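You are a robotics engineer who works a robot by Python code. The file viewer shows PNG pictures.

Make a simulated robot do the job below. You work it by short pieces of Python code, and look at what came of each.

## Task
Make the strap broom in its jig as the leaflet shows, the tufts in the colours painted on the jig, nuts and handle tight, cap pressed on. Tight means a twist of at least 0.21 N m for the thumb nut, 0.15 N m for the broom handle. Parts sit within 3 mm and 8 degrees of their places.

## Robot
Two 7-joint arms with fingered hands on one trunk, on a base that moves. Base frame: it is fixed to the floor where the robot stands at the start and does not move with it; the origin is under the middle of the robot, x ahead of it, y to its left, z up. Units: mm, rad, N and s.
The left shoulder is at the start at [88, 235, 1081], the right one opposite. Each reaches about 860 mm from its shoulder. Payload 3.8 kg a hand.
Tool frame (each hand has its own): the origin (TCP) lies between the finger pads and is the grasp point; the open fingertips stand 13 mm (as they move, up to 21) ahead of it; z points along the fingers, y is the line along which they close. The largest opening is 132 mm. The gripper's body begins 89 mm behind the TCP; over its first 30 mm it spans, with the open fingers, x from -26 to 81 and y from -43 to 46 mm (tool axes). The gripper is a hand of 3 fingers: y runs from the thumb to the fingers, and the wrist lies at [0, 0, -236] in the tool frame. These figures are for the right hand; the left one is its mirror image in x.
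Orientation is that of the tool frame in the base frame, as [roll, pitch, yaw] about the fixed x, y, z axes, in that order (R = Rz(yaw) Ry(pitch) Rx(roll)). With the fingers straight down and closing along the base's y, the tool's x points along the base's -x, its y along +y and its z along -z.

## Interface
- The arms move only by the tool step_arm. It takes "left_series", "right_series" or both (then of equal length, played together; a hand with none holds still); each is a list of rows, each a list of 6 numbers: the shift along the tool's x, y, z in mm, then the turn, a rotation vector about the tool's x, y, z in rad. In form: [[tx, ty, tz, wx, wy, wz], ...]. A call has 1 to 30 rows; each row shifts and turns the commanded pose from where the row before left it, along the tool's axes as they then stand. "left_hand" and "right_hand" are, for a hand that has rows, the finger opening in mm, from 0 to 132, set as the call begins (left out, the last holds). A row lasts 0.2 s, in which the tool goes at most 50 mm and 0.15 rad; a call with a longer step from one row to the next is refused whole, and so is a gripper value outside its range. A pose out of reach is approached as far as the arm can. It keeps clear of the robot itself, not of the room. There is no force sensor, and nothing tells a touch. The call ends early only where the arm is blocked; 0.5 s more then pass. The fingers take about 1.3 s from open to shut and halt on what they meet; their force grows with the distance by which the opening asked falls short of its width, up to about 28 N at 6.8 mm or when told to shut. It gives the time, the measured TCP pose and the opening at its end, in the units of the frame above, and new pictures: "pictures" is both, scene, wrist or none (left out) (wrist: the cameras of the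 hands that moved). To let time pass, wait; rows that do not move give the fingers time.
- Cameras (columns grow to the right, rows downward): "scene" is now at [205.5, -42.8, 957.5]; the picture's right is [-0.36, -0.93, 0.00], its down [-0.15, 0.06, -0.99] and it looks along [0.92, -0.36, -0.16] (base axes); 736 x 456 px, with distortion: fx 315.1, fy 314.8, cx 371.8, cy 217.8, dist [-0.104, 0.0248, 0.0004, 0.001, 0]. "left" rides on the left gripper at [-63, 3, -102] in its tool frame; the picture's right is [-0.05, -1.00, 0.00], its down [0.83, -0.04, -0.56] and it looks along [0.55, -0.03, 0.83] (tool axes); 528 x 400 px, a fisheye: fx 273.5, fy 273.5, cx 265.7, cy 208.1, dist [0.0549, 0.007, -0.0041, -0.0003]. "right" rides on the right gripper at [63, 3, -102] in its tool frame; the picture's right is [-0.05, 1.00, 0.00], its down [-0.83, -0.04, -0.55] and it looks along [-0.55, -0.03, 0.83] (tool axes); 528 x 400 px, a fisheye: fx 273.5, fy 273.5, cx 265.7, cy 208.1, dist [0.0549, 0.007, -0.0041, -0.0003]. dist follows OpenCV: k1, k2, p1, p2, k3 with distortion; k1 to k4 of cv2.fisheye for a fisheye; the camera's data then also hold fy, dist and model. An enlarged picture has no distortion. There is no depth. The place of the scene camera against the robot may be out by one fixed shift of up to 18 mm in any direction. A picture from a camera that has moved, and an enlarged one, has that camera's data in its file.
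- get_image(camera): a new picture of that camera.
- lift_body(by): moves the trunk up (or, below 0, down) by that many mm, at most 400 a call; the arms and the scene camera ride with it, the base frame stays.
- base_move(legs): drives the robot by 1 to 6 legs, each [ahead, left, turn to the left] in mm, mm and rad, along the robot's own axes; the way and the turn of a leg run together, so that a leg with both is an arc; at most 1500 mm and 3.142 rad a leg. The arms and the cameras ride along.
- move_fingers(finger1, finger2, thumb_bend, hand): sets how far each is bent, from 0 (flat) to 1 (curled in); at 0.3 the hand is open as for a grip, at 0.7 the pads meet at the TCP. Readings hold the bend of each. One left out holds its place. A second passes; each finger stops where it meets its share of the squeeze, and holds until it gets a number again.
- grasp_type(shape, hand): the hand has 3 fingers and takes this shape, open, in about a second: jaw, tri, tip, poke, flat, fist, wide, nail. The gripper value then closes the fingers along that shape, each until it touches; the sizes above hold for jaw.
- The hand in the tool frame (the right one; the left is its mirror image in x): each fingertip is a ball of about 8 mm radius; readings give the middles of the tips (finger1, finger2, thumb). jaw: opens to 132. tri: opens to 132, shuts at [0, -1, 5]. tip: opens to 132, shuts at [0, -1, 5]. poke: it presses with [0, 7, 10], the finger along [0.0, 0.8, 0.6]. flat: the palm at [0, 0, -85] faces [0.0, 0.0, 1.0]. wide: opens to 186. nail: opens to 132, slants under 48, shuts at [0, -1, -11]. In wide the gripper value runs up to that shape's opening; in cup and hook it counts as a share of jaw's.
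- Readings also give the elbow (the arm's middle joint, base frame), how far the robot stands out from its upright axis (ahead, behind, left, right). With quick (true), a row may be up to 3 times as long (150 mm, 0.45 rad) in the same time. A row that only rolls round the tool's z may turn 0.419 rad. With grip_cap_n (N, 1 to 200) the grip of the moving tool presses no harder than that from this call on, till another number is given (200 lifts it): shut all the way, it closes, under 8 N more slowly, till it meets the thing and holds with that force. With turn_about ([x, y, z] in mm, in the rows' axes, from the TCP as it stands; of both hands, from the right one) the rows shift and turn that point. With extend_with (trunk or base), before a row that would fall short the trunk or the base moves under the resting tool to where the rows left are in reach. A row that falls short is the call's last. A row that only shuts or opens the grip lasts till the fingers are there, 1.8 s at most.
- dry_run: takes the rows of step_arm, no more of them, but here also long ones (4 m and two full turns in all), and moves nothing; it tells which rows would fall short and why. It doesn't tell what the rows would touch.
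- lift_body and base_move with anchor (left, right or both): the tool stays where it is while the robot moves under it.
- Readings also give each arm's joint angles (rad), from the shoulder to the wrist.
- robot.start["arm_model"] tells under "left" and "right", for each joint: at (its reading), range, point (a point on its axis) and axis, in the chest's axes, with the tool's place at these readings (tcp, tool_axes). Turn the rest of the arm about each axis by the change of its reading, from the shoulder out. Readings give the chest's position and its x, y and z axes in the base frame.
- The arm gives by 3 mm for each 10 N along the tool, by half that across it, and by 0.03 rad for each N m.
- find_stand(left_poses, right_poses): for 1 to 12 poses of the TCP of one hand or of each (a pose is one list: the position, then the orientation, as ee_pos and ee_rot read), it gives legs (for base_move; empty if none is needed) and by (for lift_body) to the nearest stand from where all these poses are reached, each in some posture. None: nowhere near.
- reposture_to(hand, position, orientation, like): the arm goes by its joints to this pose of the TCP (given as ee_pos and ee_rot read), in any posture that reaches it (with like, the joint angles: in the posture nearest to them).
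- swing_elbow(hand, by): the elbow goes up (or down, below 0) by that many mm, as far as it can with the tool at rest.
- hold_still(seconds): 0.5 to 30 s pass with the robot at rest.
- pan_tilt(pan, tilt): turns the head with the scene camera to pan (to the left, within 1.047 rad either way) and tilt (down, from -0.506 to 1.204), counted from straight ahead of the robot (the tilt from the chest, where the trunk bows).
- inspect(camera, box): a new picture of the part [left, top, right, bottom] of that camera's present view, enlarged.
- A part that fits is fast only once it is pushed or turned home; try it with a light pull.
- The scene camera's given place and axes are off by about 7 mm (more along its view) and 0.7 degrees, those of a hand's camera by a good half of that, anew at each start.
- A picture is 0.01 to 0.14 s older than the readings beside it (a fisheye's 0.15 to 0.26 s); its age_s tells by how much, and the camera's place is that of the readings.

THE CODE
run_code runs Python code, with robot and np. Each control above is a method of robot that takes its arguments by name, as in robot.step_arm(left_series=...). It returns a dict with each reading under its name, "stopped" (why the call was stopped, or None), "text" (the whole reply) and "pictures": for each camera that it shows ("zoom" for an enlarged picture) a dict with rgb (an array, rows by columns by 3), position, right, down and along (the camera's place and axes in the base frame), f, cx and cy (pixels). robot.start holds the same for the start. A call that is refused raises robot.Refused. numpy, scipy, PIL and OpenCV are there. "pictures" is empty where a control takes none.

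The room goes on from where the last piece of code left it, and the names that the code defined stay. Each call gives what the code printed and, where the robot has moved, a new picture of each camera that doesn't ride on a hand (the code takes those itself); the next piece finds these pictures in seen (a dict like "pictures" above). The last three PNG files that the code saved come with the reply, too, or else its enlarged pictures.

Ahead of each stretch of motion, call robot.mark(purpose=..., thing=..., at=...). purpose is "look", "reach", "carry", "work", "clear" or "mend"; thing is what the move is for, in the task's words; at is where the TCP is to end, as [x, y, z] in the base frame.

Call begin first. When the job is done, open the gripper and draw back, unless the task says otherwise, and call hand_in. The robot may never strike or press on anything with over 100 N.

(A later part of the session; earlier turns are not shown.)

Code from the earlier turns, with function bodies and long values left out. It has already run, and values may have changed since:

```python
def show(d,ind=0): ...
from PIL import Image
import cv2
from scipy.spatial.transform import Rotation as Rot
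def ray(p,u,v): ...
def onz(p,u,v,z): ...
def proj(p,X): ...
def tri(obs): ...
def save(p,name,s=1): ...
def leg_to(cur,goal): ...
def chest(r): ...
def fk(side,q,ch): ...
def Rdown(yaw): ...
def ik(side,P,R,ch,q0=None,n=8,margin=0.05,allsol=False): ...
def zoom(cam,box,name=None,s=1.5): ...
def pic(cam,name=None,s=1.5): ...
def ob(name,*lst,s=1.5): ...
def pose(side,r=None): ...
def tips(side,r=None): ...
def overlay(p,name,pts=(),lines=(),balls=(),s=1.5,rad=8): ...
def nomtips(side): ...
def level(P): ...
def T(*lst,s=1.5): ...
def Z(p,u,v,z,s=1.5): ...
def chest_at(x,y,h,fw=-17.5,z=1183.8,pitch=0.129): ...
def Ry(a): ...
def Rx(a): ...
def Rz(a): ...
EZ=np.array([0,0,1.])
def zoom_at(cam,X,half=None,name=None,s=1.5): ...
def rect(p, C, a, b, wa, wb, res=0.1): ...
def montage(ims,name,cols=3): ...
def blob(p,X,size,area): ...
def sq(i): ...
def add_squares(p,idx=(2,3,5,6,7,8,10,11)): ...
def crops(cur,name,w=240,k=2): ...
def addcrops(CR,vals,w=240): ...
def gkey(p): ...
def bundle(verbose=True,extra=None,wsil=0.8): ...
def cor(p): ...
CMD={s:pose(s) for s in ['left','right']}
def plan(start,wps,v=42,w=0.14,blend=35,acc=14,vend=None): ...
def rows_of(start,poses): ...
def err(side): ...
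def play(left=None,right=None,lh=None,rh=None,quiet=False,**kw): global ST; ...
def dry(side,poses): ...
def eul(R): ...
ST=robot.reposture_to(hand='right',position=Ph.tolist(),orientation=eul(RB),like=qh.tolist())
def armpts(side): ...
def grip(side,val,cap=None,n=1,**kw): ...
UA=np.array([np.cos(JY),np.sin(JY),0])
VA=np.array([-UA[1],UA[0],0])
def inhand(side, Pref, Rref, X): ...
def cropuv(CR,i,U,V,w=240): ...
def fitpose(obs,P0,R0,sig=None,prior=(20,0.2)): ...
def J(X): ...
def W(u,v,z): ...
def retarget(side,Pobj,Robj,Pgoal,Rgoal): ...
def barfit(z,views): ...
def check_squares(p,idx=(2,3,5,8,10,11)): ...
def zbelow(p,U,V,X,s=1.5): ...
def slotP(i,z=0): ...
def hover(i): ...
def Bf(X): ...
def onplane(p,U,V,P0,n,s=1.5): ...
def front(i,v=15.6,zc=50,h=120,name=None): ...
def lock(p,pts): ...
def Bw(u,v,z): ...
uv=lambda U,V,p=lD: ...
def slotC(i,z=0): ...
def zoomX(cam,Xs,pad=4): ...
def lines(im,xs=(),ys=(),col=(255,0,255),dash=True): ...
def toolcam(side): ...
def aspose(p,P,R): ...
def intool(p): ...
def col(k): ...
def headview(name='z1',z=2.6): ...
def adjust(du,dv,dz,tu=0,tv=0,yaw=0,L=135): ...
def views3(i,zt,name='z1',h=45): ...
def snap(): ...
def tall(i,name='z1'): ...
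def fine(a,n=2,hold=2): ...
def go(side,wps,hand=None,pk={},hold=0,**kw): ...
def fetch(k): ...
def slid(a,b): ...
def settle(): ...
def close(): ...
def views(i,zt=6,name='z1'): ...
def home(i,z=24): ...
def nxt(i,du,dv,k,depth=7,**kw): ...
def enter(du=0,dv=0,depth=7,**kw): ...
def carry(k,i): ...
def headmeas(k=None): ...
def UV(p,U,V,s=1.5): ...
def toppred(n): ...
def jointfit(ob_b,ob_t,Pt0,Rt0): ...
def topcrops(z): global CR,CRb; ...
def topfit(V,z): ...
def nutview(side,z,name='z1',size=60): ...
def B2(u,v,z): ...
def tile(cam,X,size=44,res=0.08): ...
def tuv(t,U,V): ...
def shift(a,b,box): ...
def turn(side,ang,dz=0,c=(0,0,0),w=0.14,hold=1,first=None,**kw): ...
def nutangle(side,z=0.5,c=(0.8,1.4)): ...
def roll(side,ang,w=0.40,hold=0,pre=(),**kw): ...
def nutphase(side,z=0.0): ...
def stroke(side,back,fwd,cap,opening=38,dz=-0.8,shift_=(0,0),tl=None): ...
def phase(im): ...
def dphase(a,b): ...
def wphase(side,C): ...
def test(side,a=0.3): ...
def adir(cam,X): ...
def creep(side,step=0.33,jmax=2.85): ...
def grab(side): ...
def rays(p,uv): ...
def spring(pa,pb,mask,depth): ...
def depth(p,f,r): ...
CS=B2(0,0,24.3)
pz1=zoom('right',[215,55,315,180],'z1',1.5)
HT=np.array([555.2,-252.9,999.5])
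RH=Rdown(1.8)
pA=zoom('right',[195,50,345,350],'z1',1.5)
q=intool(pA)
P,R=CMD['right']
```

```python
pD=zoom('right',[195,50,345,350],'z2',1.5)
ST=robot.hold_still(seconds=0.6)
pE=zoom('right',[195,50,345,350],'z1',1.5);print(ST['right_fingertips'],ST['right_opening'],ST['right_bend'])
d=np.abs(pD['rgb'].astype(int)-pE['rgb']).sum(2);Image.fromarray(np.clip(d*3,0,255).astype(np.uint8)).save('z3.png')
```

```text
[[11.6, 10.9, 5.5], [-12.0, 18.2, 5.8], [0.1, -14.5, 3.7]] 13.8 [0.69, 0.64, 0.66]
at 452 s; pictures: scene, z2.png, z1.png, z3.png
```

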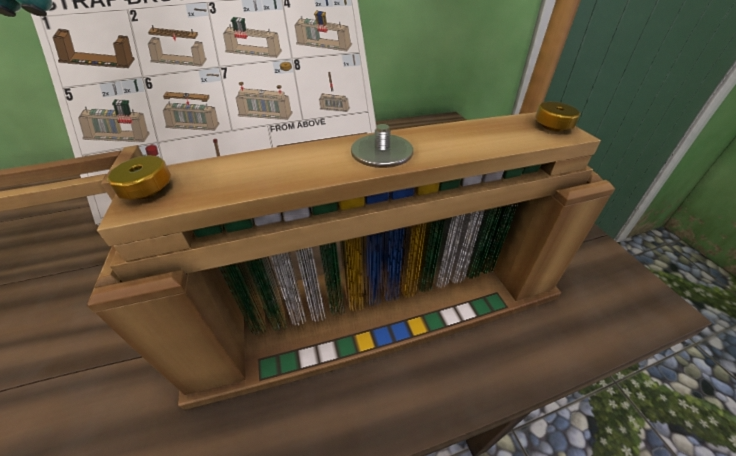

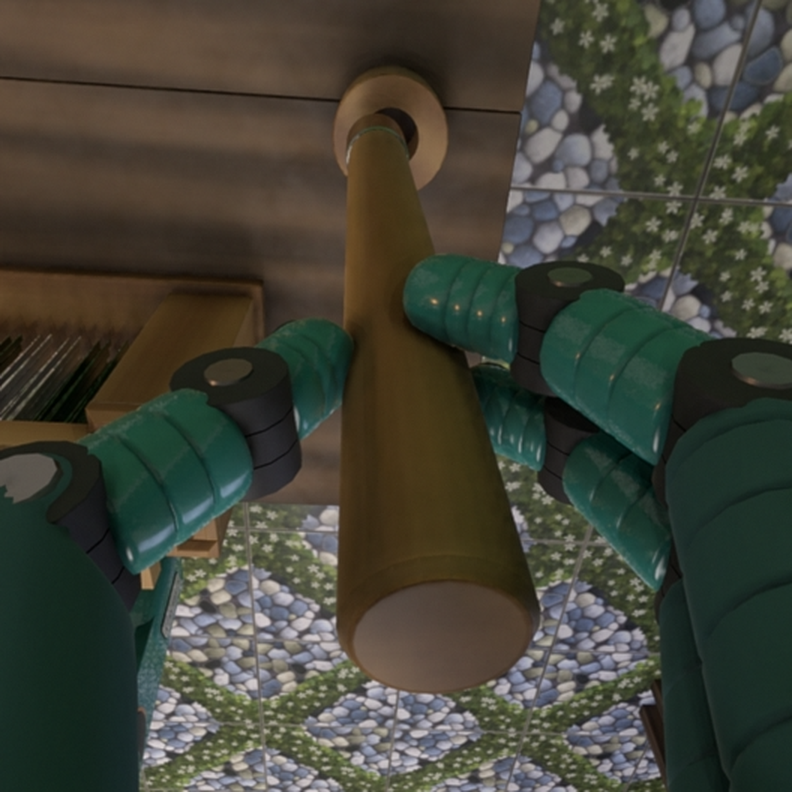

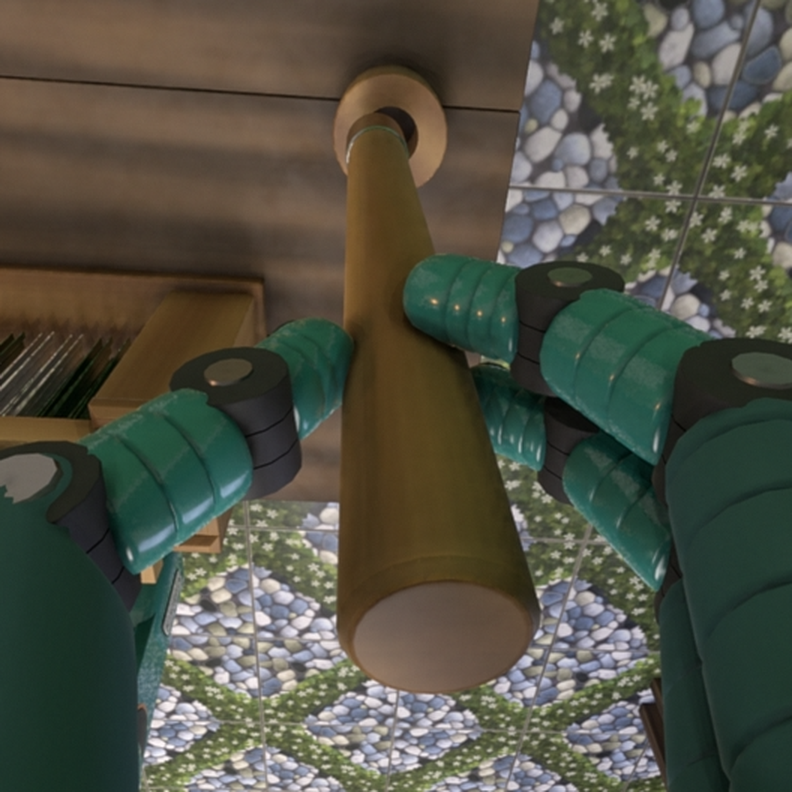

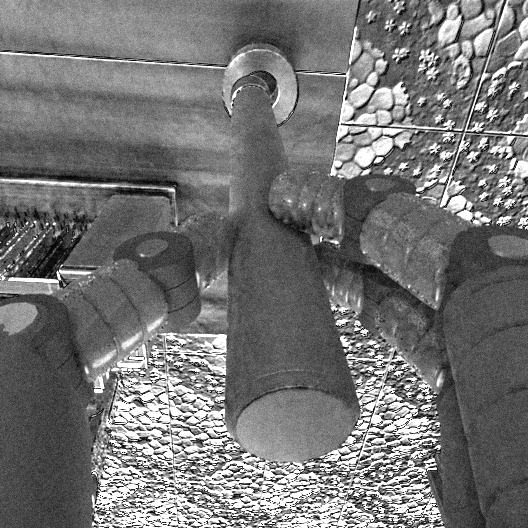

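```python
pF=zoom('right',[240,70,295,125],'z1',1.5)
Ph,Rh=pose('right')
t,(pp,G)=tile('left',np.array([555,-252,815.]),size=110,res=0.15);lines(t,xs=[366],ys=[366]).save('z2.png');print(adir('left',np.array([555,-252,815.])))
q=intool(pE)
for z in [-52,-54,-56]: print(Z(q,441,636,z),np.linalg.norm(Z(q,337,622,z+1)-Z(q,540,622,z+1)))
```

```text
(array([0.01, 1.  , 0.  ]), np.float64(31.564051470032954))
[ -8.69   4.28 -52.  ] 25.4458209156907
[ -6.08   4.14 -54.  ] 24.481343060343942
[ -3.47   3.99 -56.  ] 23.516865204997185
at 452 s; pictures: z1.png, z2.png
```

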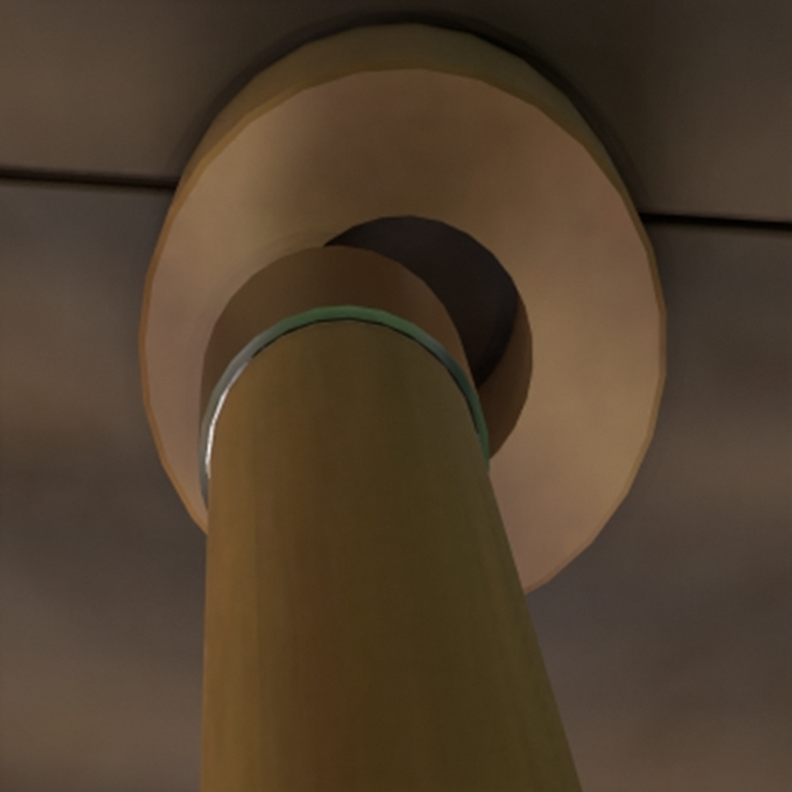

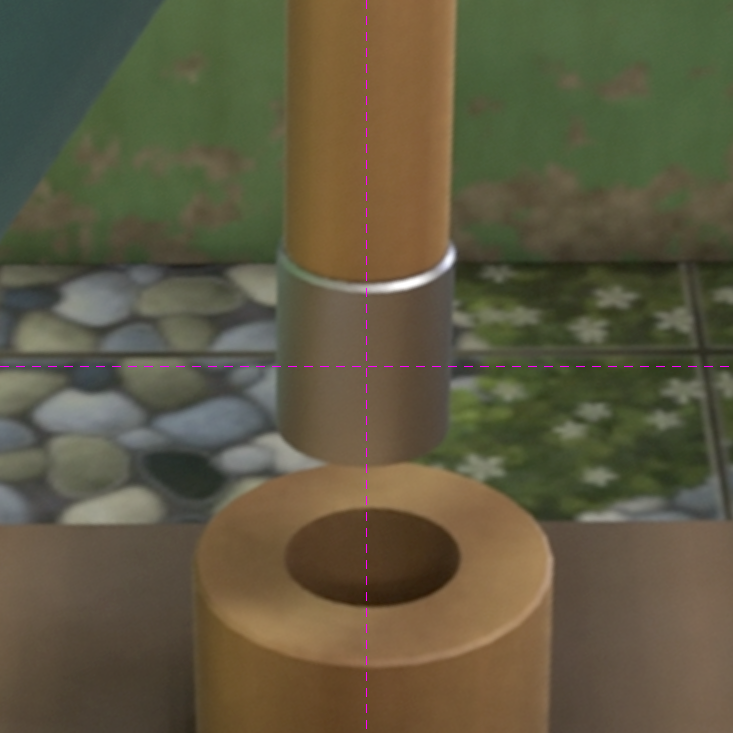

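```python
q=intool(pF)
a=Z(q,345,305,175);b=Z(q,335,246,205);print(a,b,Z(q,198,460,175),Z(q,490,460,175))
ph_bot=np.array([b[0]-13,b[1],205.]);ph_top=np.array([-4.8,4.0,-55.]);print(ph_bot,np.degrees((ph_bot-ph_top)[:2]/260))
CT=B2(0,0,24.3+17)
t1,(p1,G1)=tile('scene',CT);t2,(p2,G2)=tile('left',CT)
montage([lines(t1,xs=[275],ys=[275]),lines(t2,xs=[275],ys=[275])],'z1',2);print(CT,adir('scene',CT),adir('left',CT))
```

```text
[ 13.34  -3.1  175.  ] [ 13.65  -4.14 205.  ] [  1.34 -16.96 175.  ] [ -0.09   9.07 175.  ]
[  0.65  -4.14 205.  ] [ 1.2  -1.79]
[789.44 -81.38 933.92] (array([-0.94,  0.33,  0.  ]), np.float64(25.005155079713102)) (array([0.52, 0.85, 0.  ]), np.float64(32.9888522413314))
at 452 s; pictures: z1.png
```

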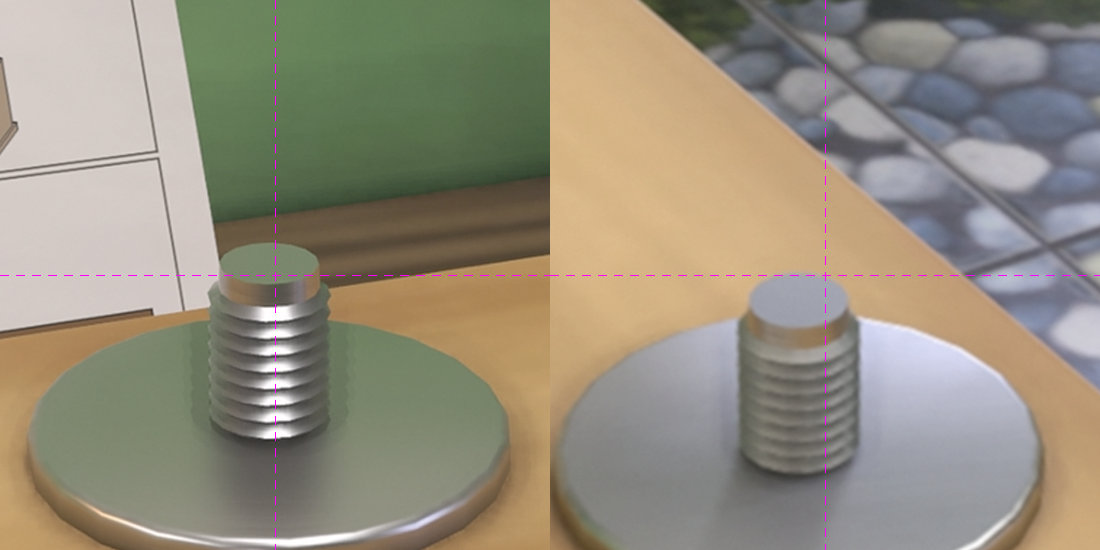

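```python
def handle_pose(Xbot,yaw):
    a=ph_bot-ph_top;a=a/np.linalg.norm(a);ax=np.cross(a,EZ);Rc=Rot.from_rotvec(ax/np.linalg.norm(ax)*np.arcsin(np.linalg.norm(ax))).as_matrix()
    R=Rdown(yaw)@Rc;return np.array(Xbot,float)-R@ph_bot,R
CT=B2(0.4,-0.3,24.3+17)
G=handle_pose(CT+[0,0,20],4.25);print(G[0],G[1]@(ph_bot-ph_top))
print(ik('right',G[0],G[1],chest(ST),np.array([1.78,0.91,-0.91,1.89,-1.19,1.91,-2.6])))
wps=[handle_pose([572,-238,925],2.55),handle_pose([700,-150,972],3.5),G]
ps=plan(CMD['right'],wps,blend=[60,60,0],acc=10,vend=6);print(len(ps));dry('right',ps)
print([ (p[0]+p[1]@ph_bot).round().tolist() for p in ps])
```

```text
[ 789.46  -77.35 1158.92] [  -0.     -0.   -260.18]
[ 1.77  0.93 -0.89  1.94 -1.21  1.9  -2.64]
22
every row is in reach
right fingertips at the last pose, as now bent (base frame): [[805.0, -71.0, 1154.0], [801.0, -96.0, 1154.0], [777.0, -71.0, 1155.0]]
[[560.0, -252.0, 814.0], [561.0, -250.0, 824.0], [563.0, -248.0, 839.0], [565.0, -246.0, 858.0], [567.0, -243.0, 879.0], [569.0, -241.0, 899.0], [575.0, -236.0, 916.0], [587.0, -228.0, 929.0], [603.0, -217.0, 937.0], [621.0, -204.0, 943.0], [639.0, -192.0, 950.0], [657.0, -180.0, 956.0], [675.0, -167.0, 963.0], [693.0, -155.0, 967.0], [710.0, -143.0, 969.0], [726.0, -130.0, 967.0], [742.0, -118.0, 964.0], [758.0, -106.0, 960.0], [772.0, -96.0, 958.0], [781.0, -88.0, 956.0], [788.0, -83.0, 954.0], [790.0, -82.0, 954.0]]
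at 452 s; pictures: scene
```

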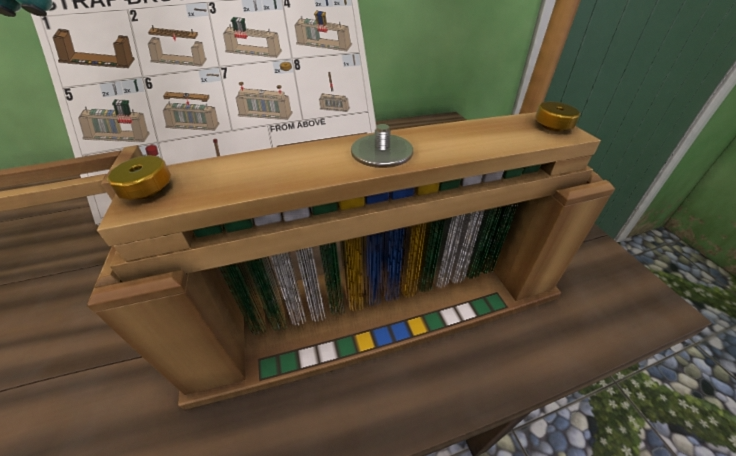

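```python
robot.mark(purpose='carry',thing='broom handle',at=(G[0]+[0,0,-30]).tolist())
play(right=ps+[ps[-1]]*2);print(ST['right_fingertips'])
def both(X,size=44,res=0.08,name='z1'):
    t1,a=tile('scene',X,size,res);t2,b=tile('left',X,size,res);c=t1.shape[0]//2
    montage([lines(t1,xs=[c],ys=[c]),lines(t2,xs=[c],ys=[c])],name,2);return (t1,)+a,(t2,)+b
o=both(CT+[0,0,15],70,0.1)
o2=both(CT+[0,0,50],150,0.2,'z2')
pG=zoom('right',[195,50,345,350],'z3',1.5)
```

```text
t 456.8 right [789.6, -77.7, 1159.4] err [ 0.1 -0.3  0.5] [ 1.  0. -3.] open 13.9 q [ 1.88  0.98 -1.04  1.94 -1.16  1.79 -2.68] elb [ 500.  -42. 1312.]
[[12.8, 9.5, 3.7], [-11.2, 17.8, 4.8], [0.1, -14.5, 3.7]]
at 457 s; pictures: scene, z1.png, z2.png, z3.png
```

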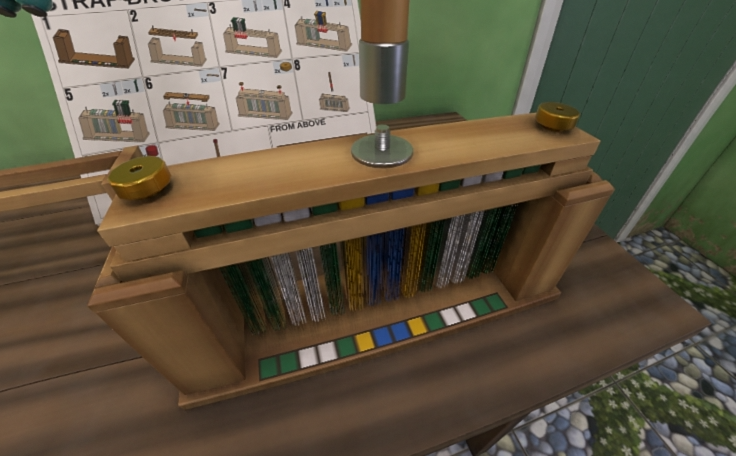

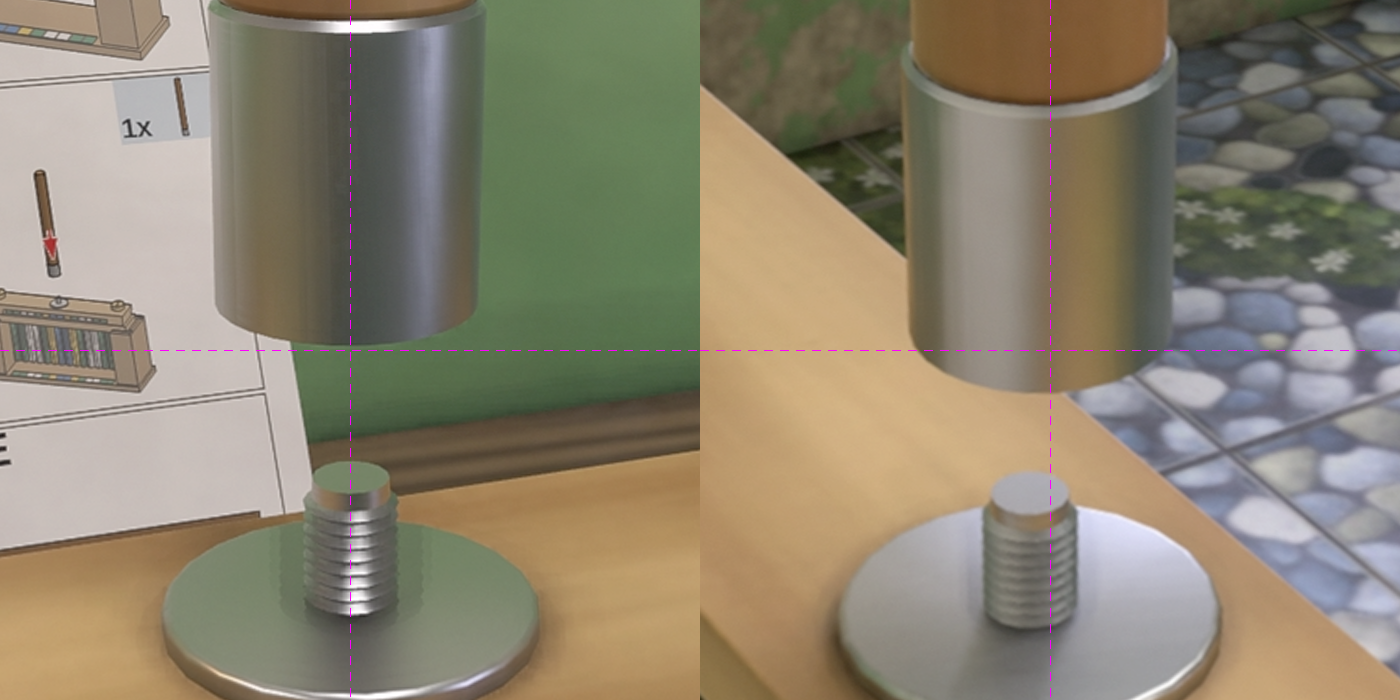

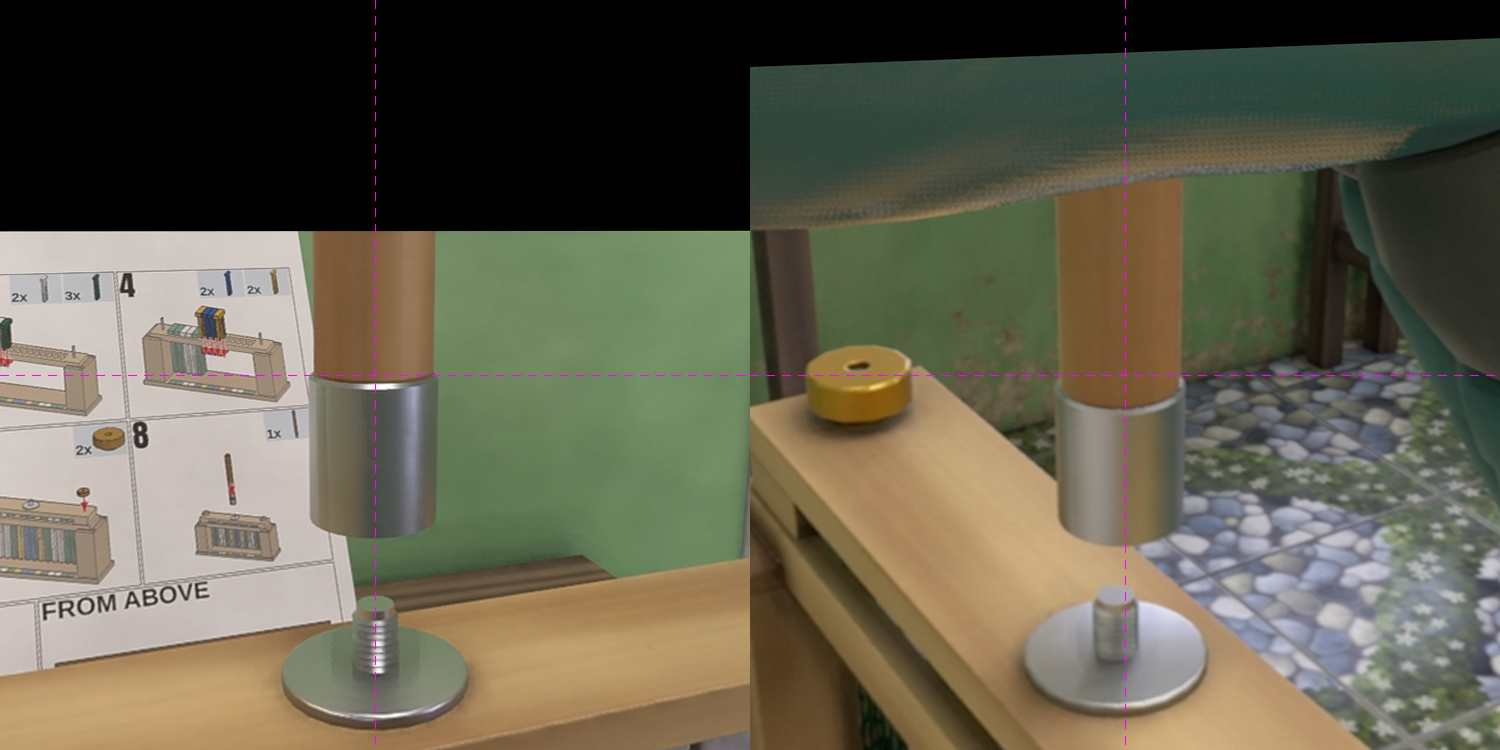

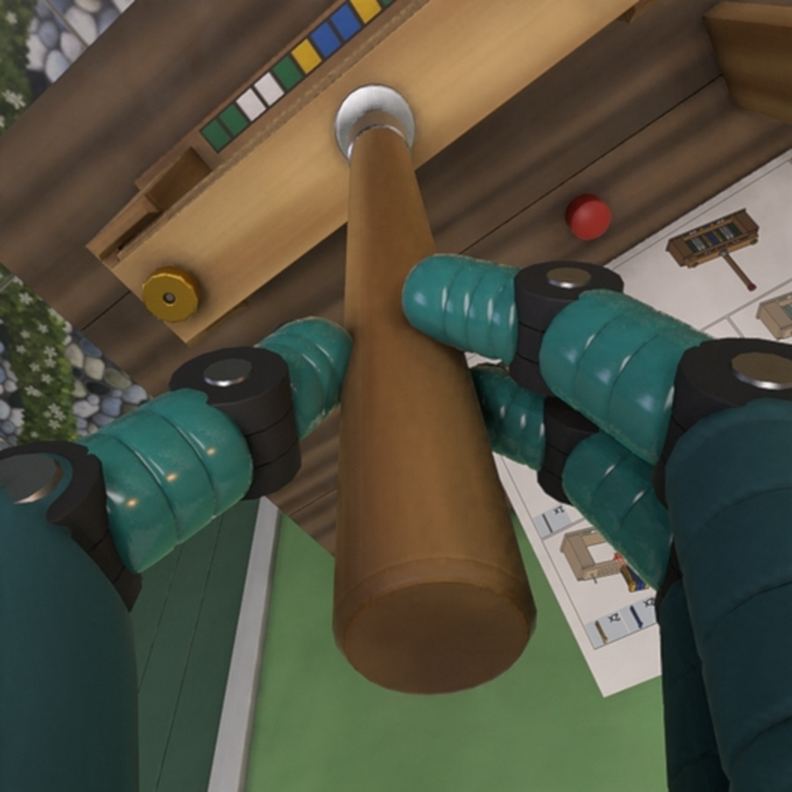

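```python
P,R=CMD['right'];dd=-0.75*UA-0.78*VA
play(right=[(P+dd*f+[0,0,-z],R) for f,z in [(0.6,4),(1,9),(1,13.5),(1,16),(1,16),(1,16)]])
o=both(CT+[0,0,3],50,0.08)
```

```text
t 458.1 right [789.2, -79.2, 1143.1] err [ 0.4 -1.   0.2] [ 1.  0. -5.] open 13.8 q [ 1.86  1.   -1.07  1.97 -1.18  1.75 -2.68] elb [ 498.  -43. 1311.]
at 458 s; pictures: scene, z1.png
```

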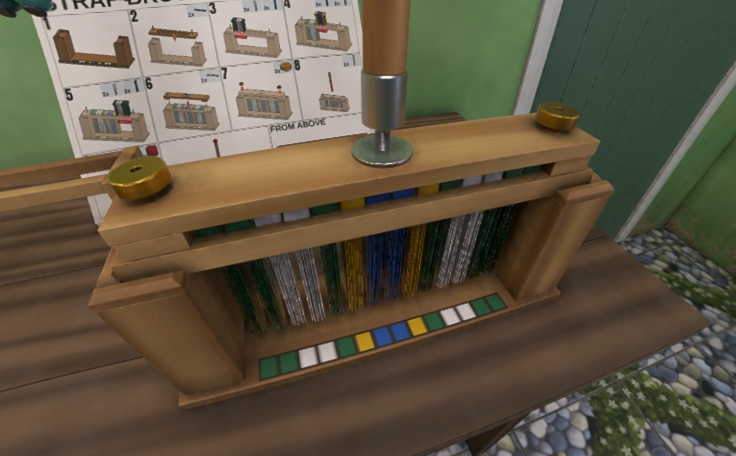

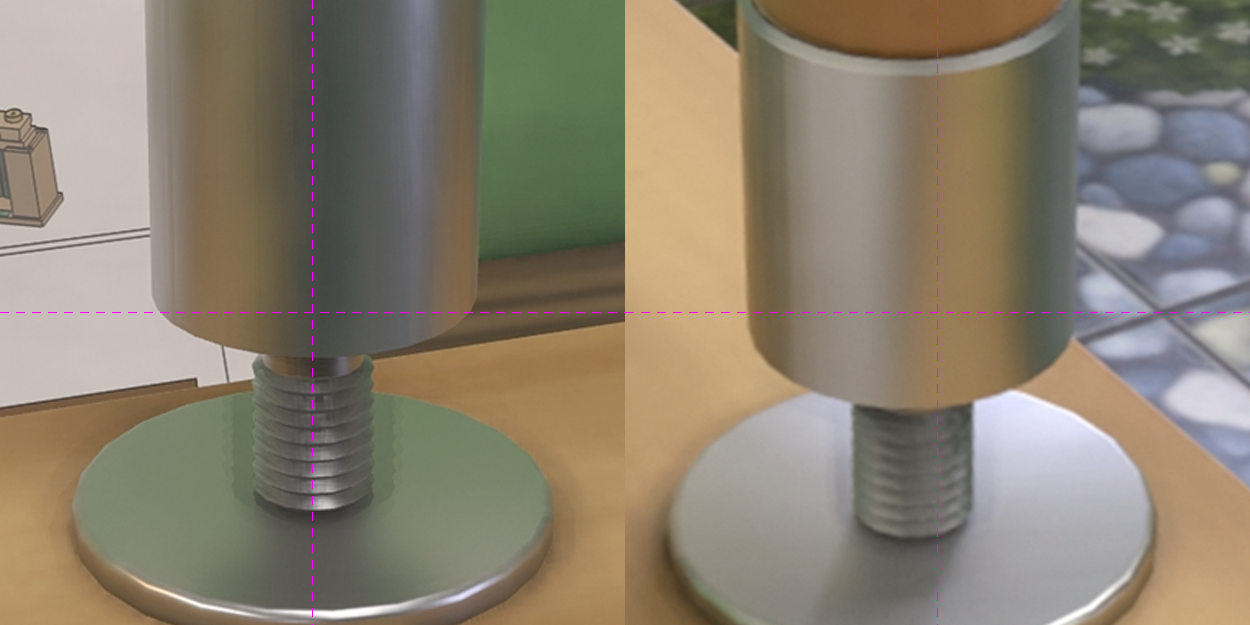

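```python
def fer_h(t):
    """row of the ferrule's near lower edge in a scene tile"""
    g=cv2.GaussianBlur(t.astype(np.float32),(0,0),1.5);return g
t0=o[0][0]
P,R=CMD['right']
play(right=[(P+[0,0,-z],R) for z in [2,4.5,7,9.5,11,11,11]])
o=both(CT+[0,0,3],50,0.08)
```

```text
t 459.9 right [790.8, -77.7, 1138.0] err [2.  0.5 6.1] [-6. -1. -6.] open 13.9 q [ 1.85  1.   -1.06  1.98 -1.19  1.74 -2.68] elb [ 493.  -46. 1305.]
at 460 s; pictures: scene, z1.png
```

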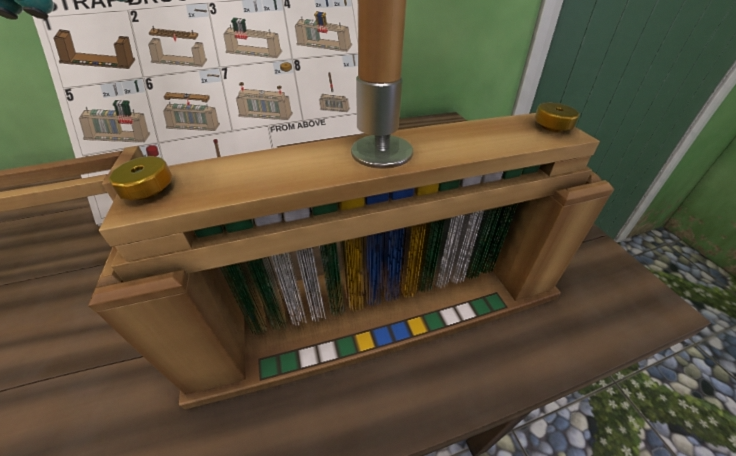

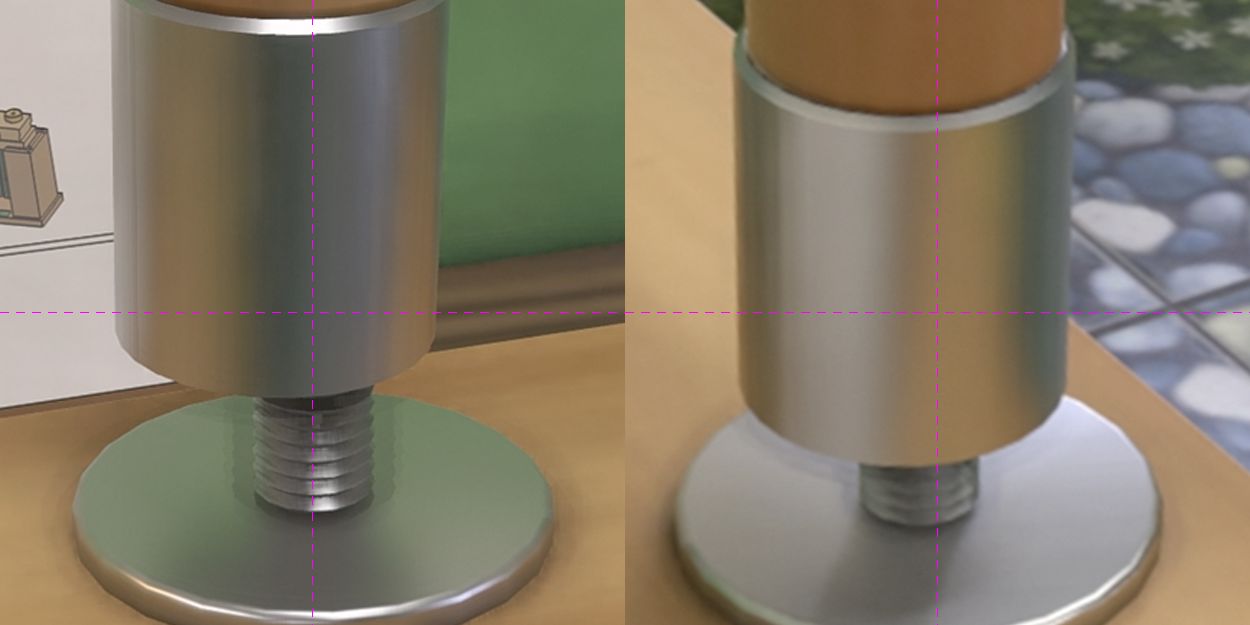

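```python
robot.mark(purpose='mend',thing='broom handle',at=(CMD['right'][0]+[0,0,7.5]).tolist())
P,R=CMD['right']
play(right=[(P+[0,0,z],R) for z in [3,6,7.5,7.5,7.5]])
o=both(CT+[0,0,3],50,0.08);print(ST['right_fingertips'])
pH=zoom('right',[195,50,345,350],'z3',1.5)
```

```text
t 460.9 right [789.2, -77.8, 1138.7] err [ 0.4  0.4 -0.7] [ 3.  0. -6.] open 13.2 q [ 1.85  1.   -1.06  1.98 -1.18  1.75 -2.68] elb [ 495.  -47. 1306.]
[[12.8, 9.5, 3.7], [-11.9, 17.3, 5.5], [-0.3, -16.2, 4.5]]
at 461 s; pictures: scene, z1.png, z3.png
```

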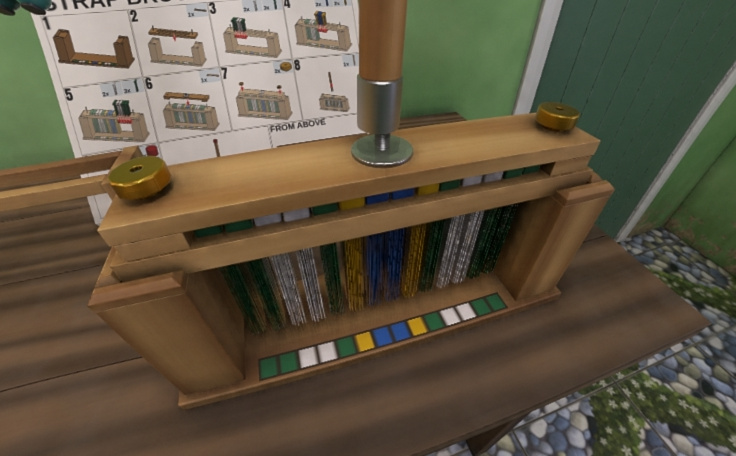

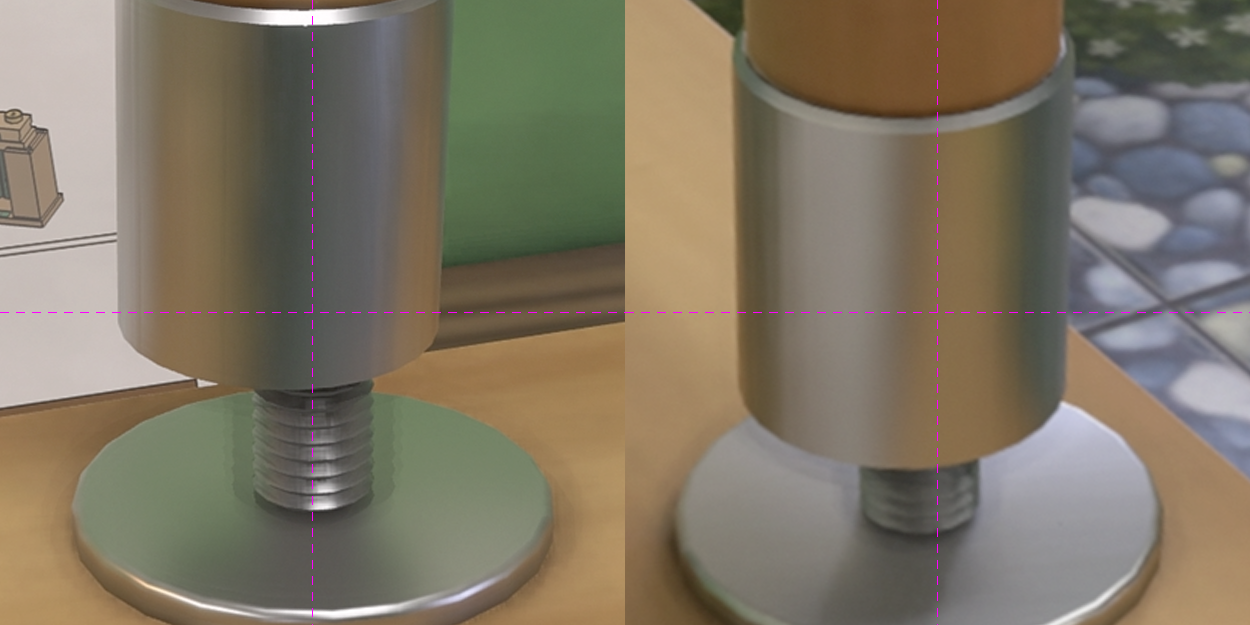

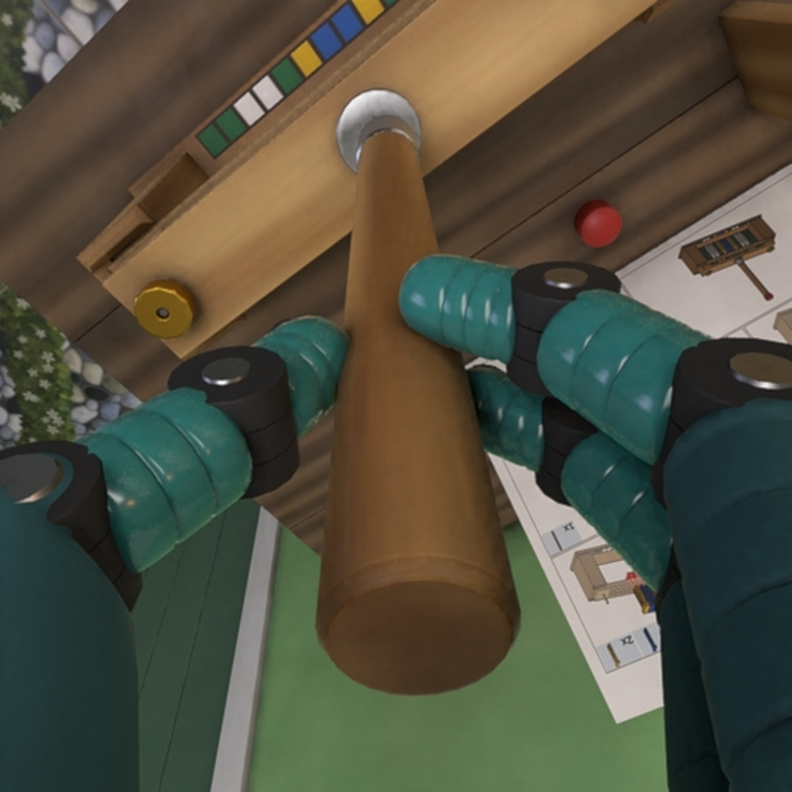

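```python
P,R=CMD['right'];Xb=P+R@ph_bot;print(Xb,CT)
ph_bot=np.array([-0.6,-1.0,205.]);ph_top=np.array([-4.8,1.5,-55.])
G=handle_pose(Xb+[0,0,0.8],4.25)
ps=plan(CMD['right'],[(P+[0,0,1.0],R),G],v=2,acc=1,w=0.008,blend=0.5)
print(len(ps));play(right=ps+[G]*2)
o=both(CT+[0,0,3],50,0.08);o2=both(CT+[0,0,50],150,0.2,'z2')
```

```text
[789.21 -82.49 934.42] [789.87 -81.63 933.92]
5
t 462.4 right [791.7, -77.6, 1140.4] err [1.6 1.  0.2] [-4. -2. -3.] open 13.2 q [ 1.85  0.98 -1.07  1.96 -1.18  1.76 -2.68] elb [ 500.  -44. 1307.]
at 462 s; pictures: scene, z1.png, z2.png
```

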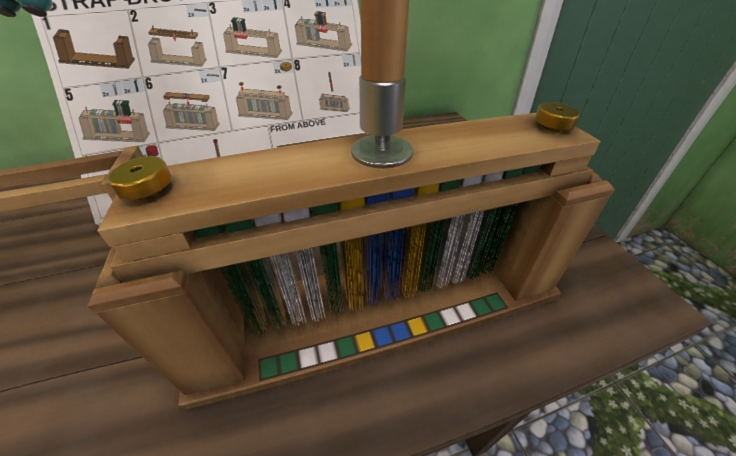

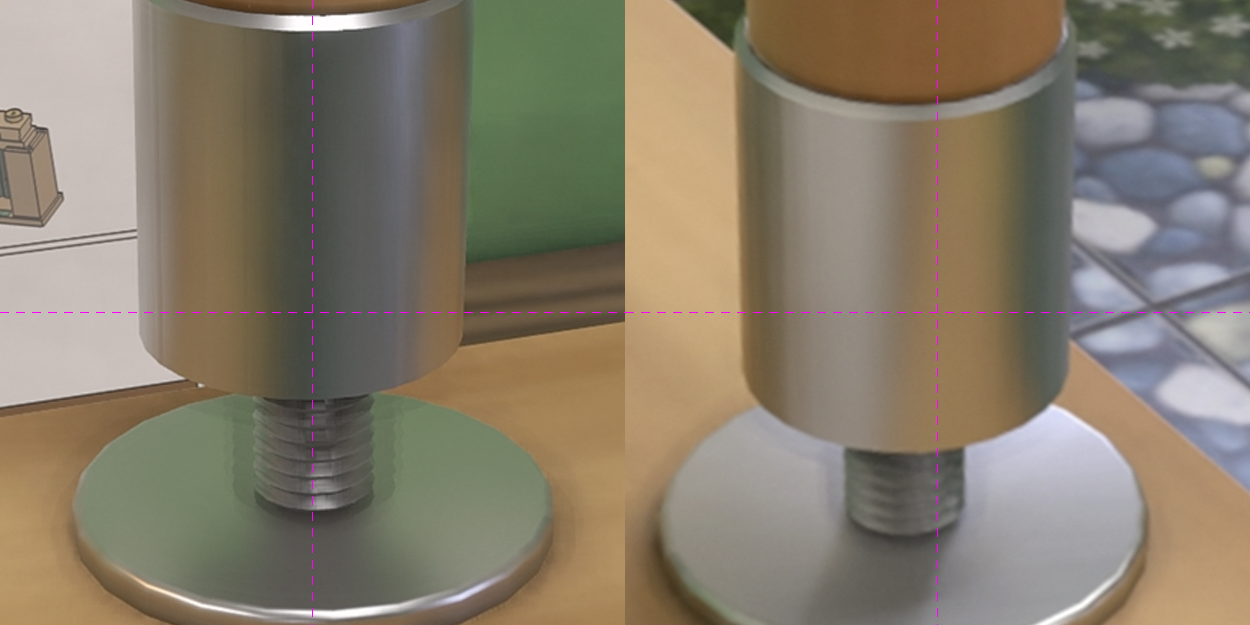

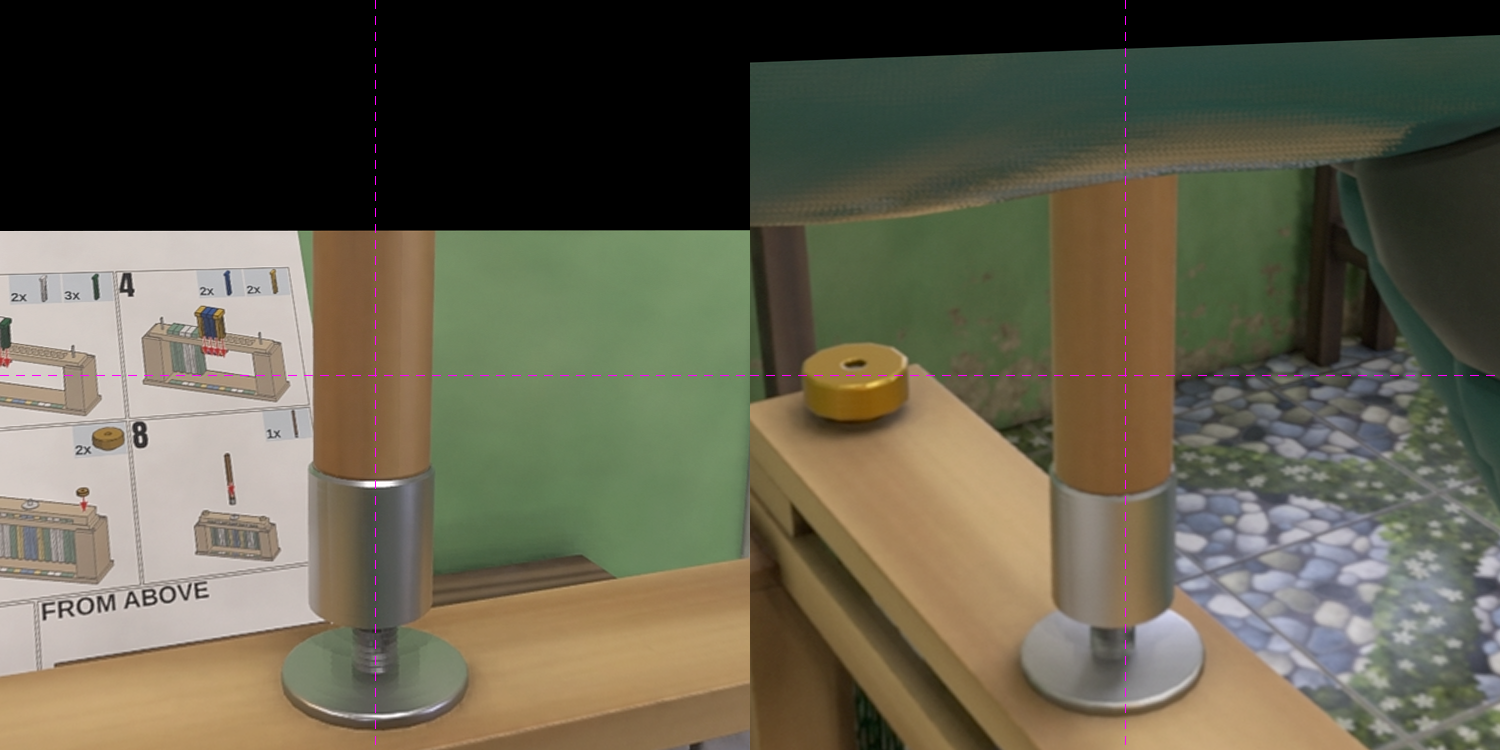

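```python
robot.mark(purpose='carry',thing='broom handle',at=(CMD['right'][0]+[0,0,-9]).tolist())
P,R=CMD['right'];dd=-0.85*UA+0.5*VA
play(right=[(P+dd*f+[0,0,-z],R) for f,z in [(0.6,0),(1,0),(1,0.7),(1,1.4),(1,2),(1,2),(1,2)]])
o=both(CT+[0,0,3],50,0.08)
```

```text
t 464.0 right [790.8, -77.9, 1137.8] err [ 1.6  0.3 -0.4] [-3. -3. -3.] open 13.1 q [ 1.85  0.98 -1.07  1.96 -1.18  1.76 -2.68] elb [ 499.  -48. 1306.]
at 464 s; pictures: scene, z1.png
```

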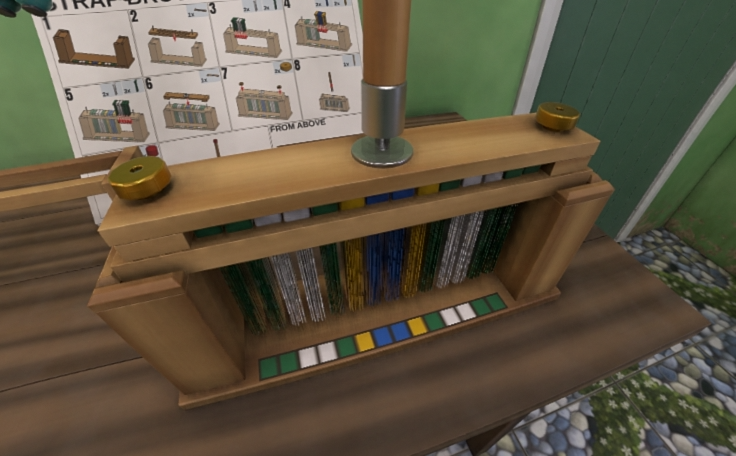

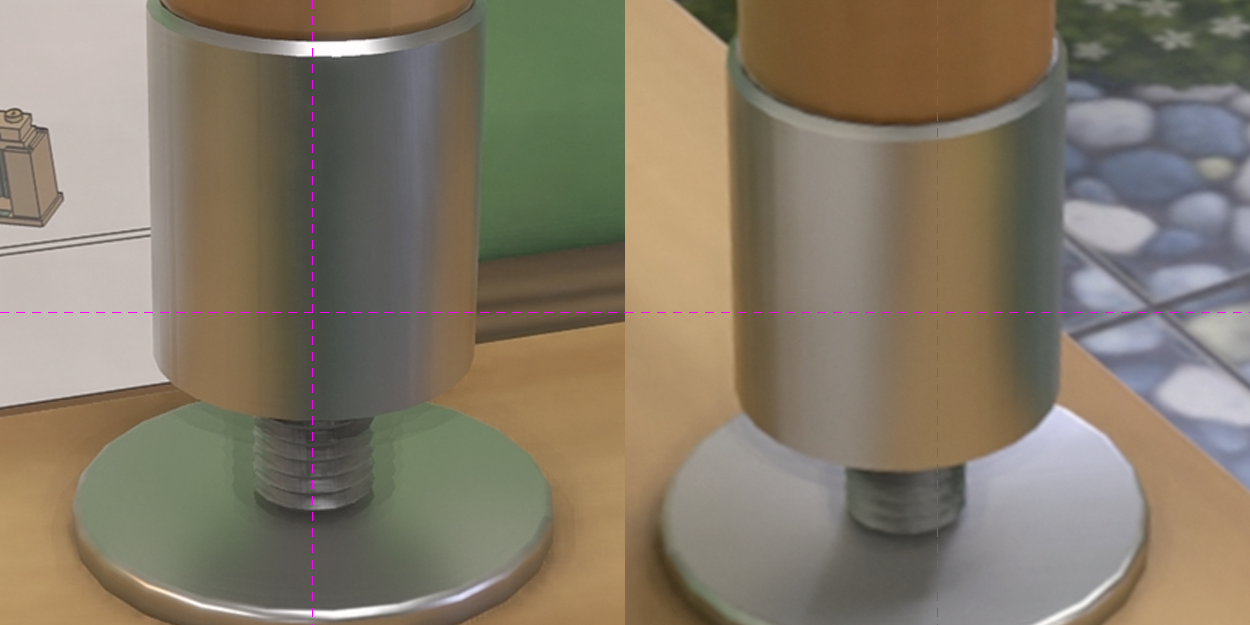

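```python
P,R=CMD['right'];dd=0.15*UA+0.5*VA
play(right=[(P+dd*f+[0,0,-z],R) for f,z in [(1,0.3),(1,1.2),(1,2.2),(1,3.2),(1,4),(1,4),(1,4)]])
o=both(CT+[0,0,3],50,0.08)
```

```text
t 465.5 right [790.0, -77.5, 1135.1] err [0.7 0.1 0.9] [-3. -3. -3.] open 13.1 q [ 1.84  0.98 -1.07  1.97 -1.18  1.75 -2.68] elb [ 500.  -47. 1301.]
at 466 s; pictures: scene, z1.png
```

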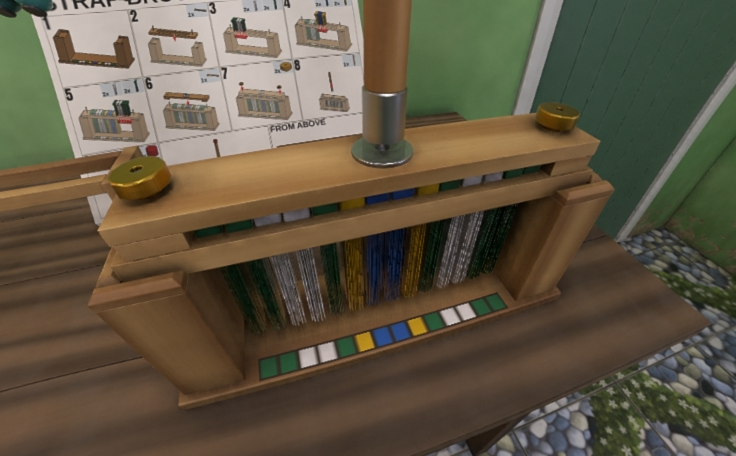

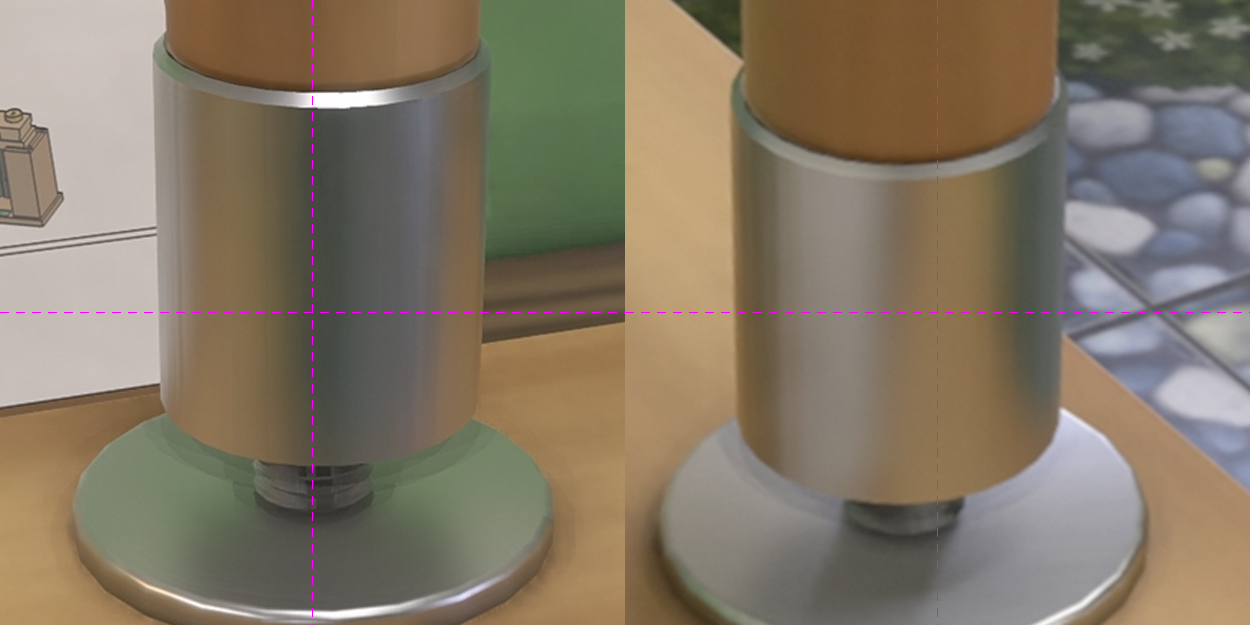

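```python
P,R=CMD['right'];dd=0.55*UA+0.15*VA
play(right=[(P+dd*f+[0,0,-z],R) for f,z in [(1,0.8),(1,1.6),(1,2.4),(1,3),(1,3),(1,3)]])
o=both(CT+[0,0,3],50,0.08)
```

```text
t 466.8 right [790.7, -77.6, 1131.1] err [ 0.9 -0.2 -0.1] [-3. -3. -3.] open 13.0 q [ 1.84  0.98 -1.07  1.98 -1.19  1.75 -2.68] elb [ 501.  -46. 1303.]
at 467 s; pictures: scene, z1.png
```

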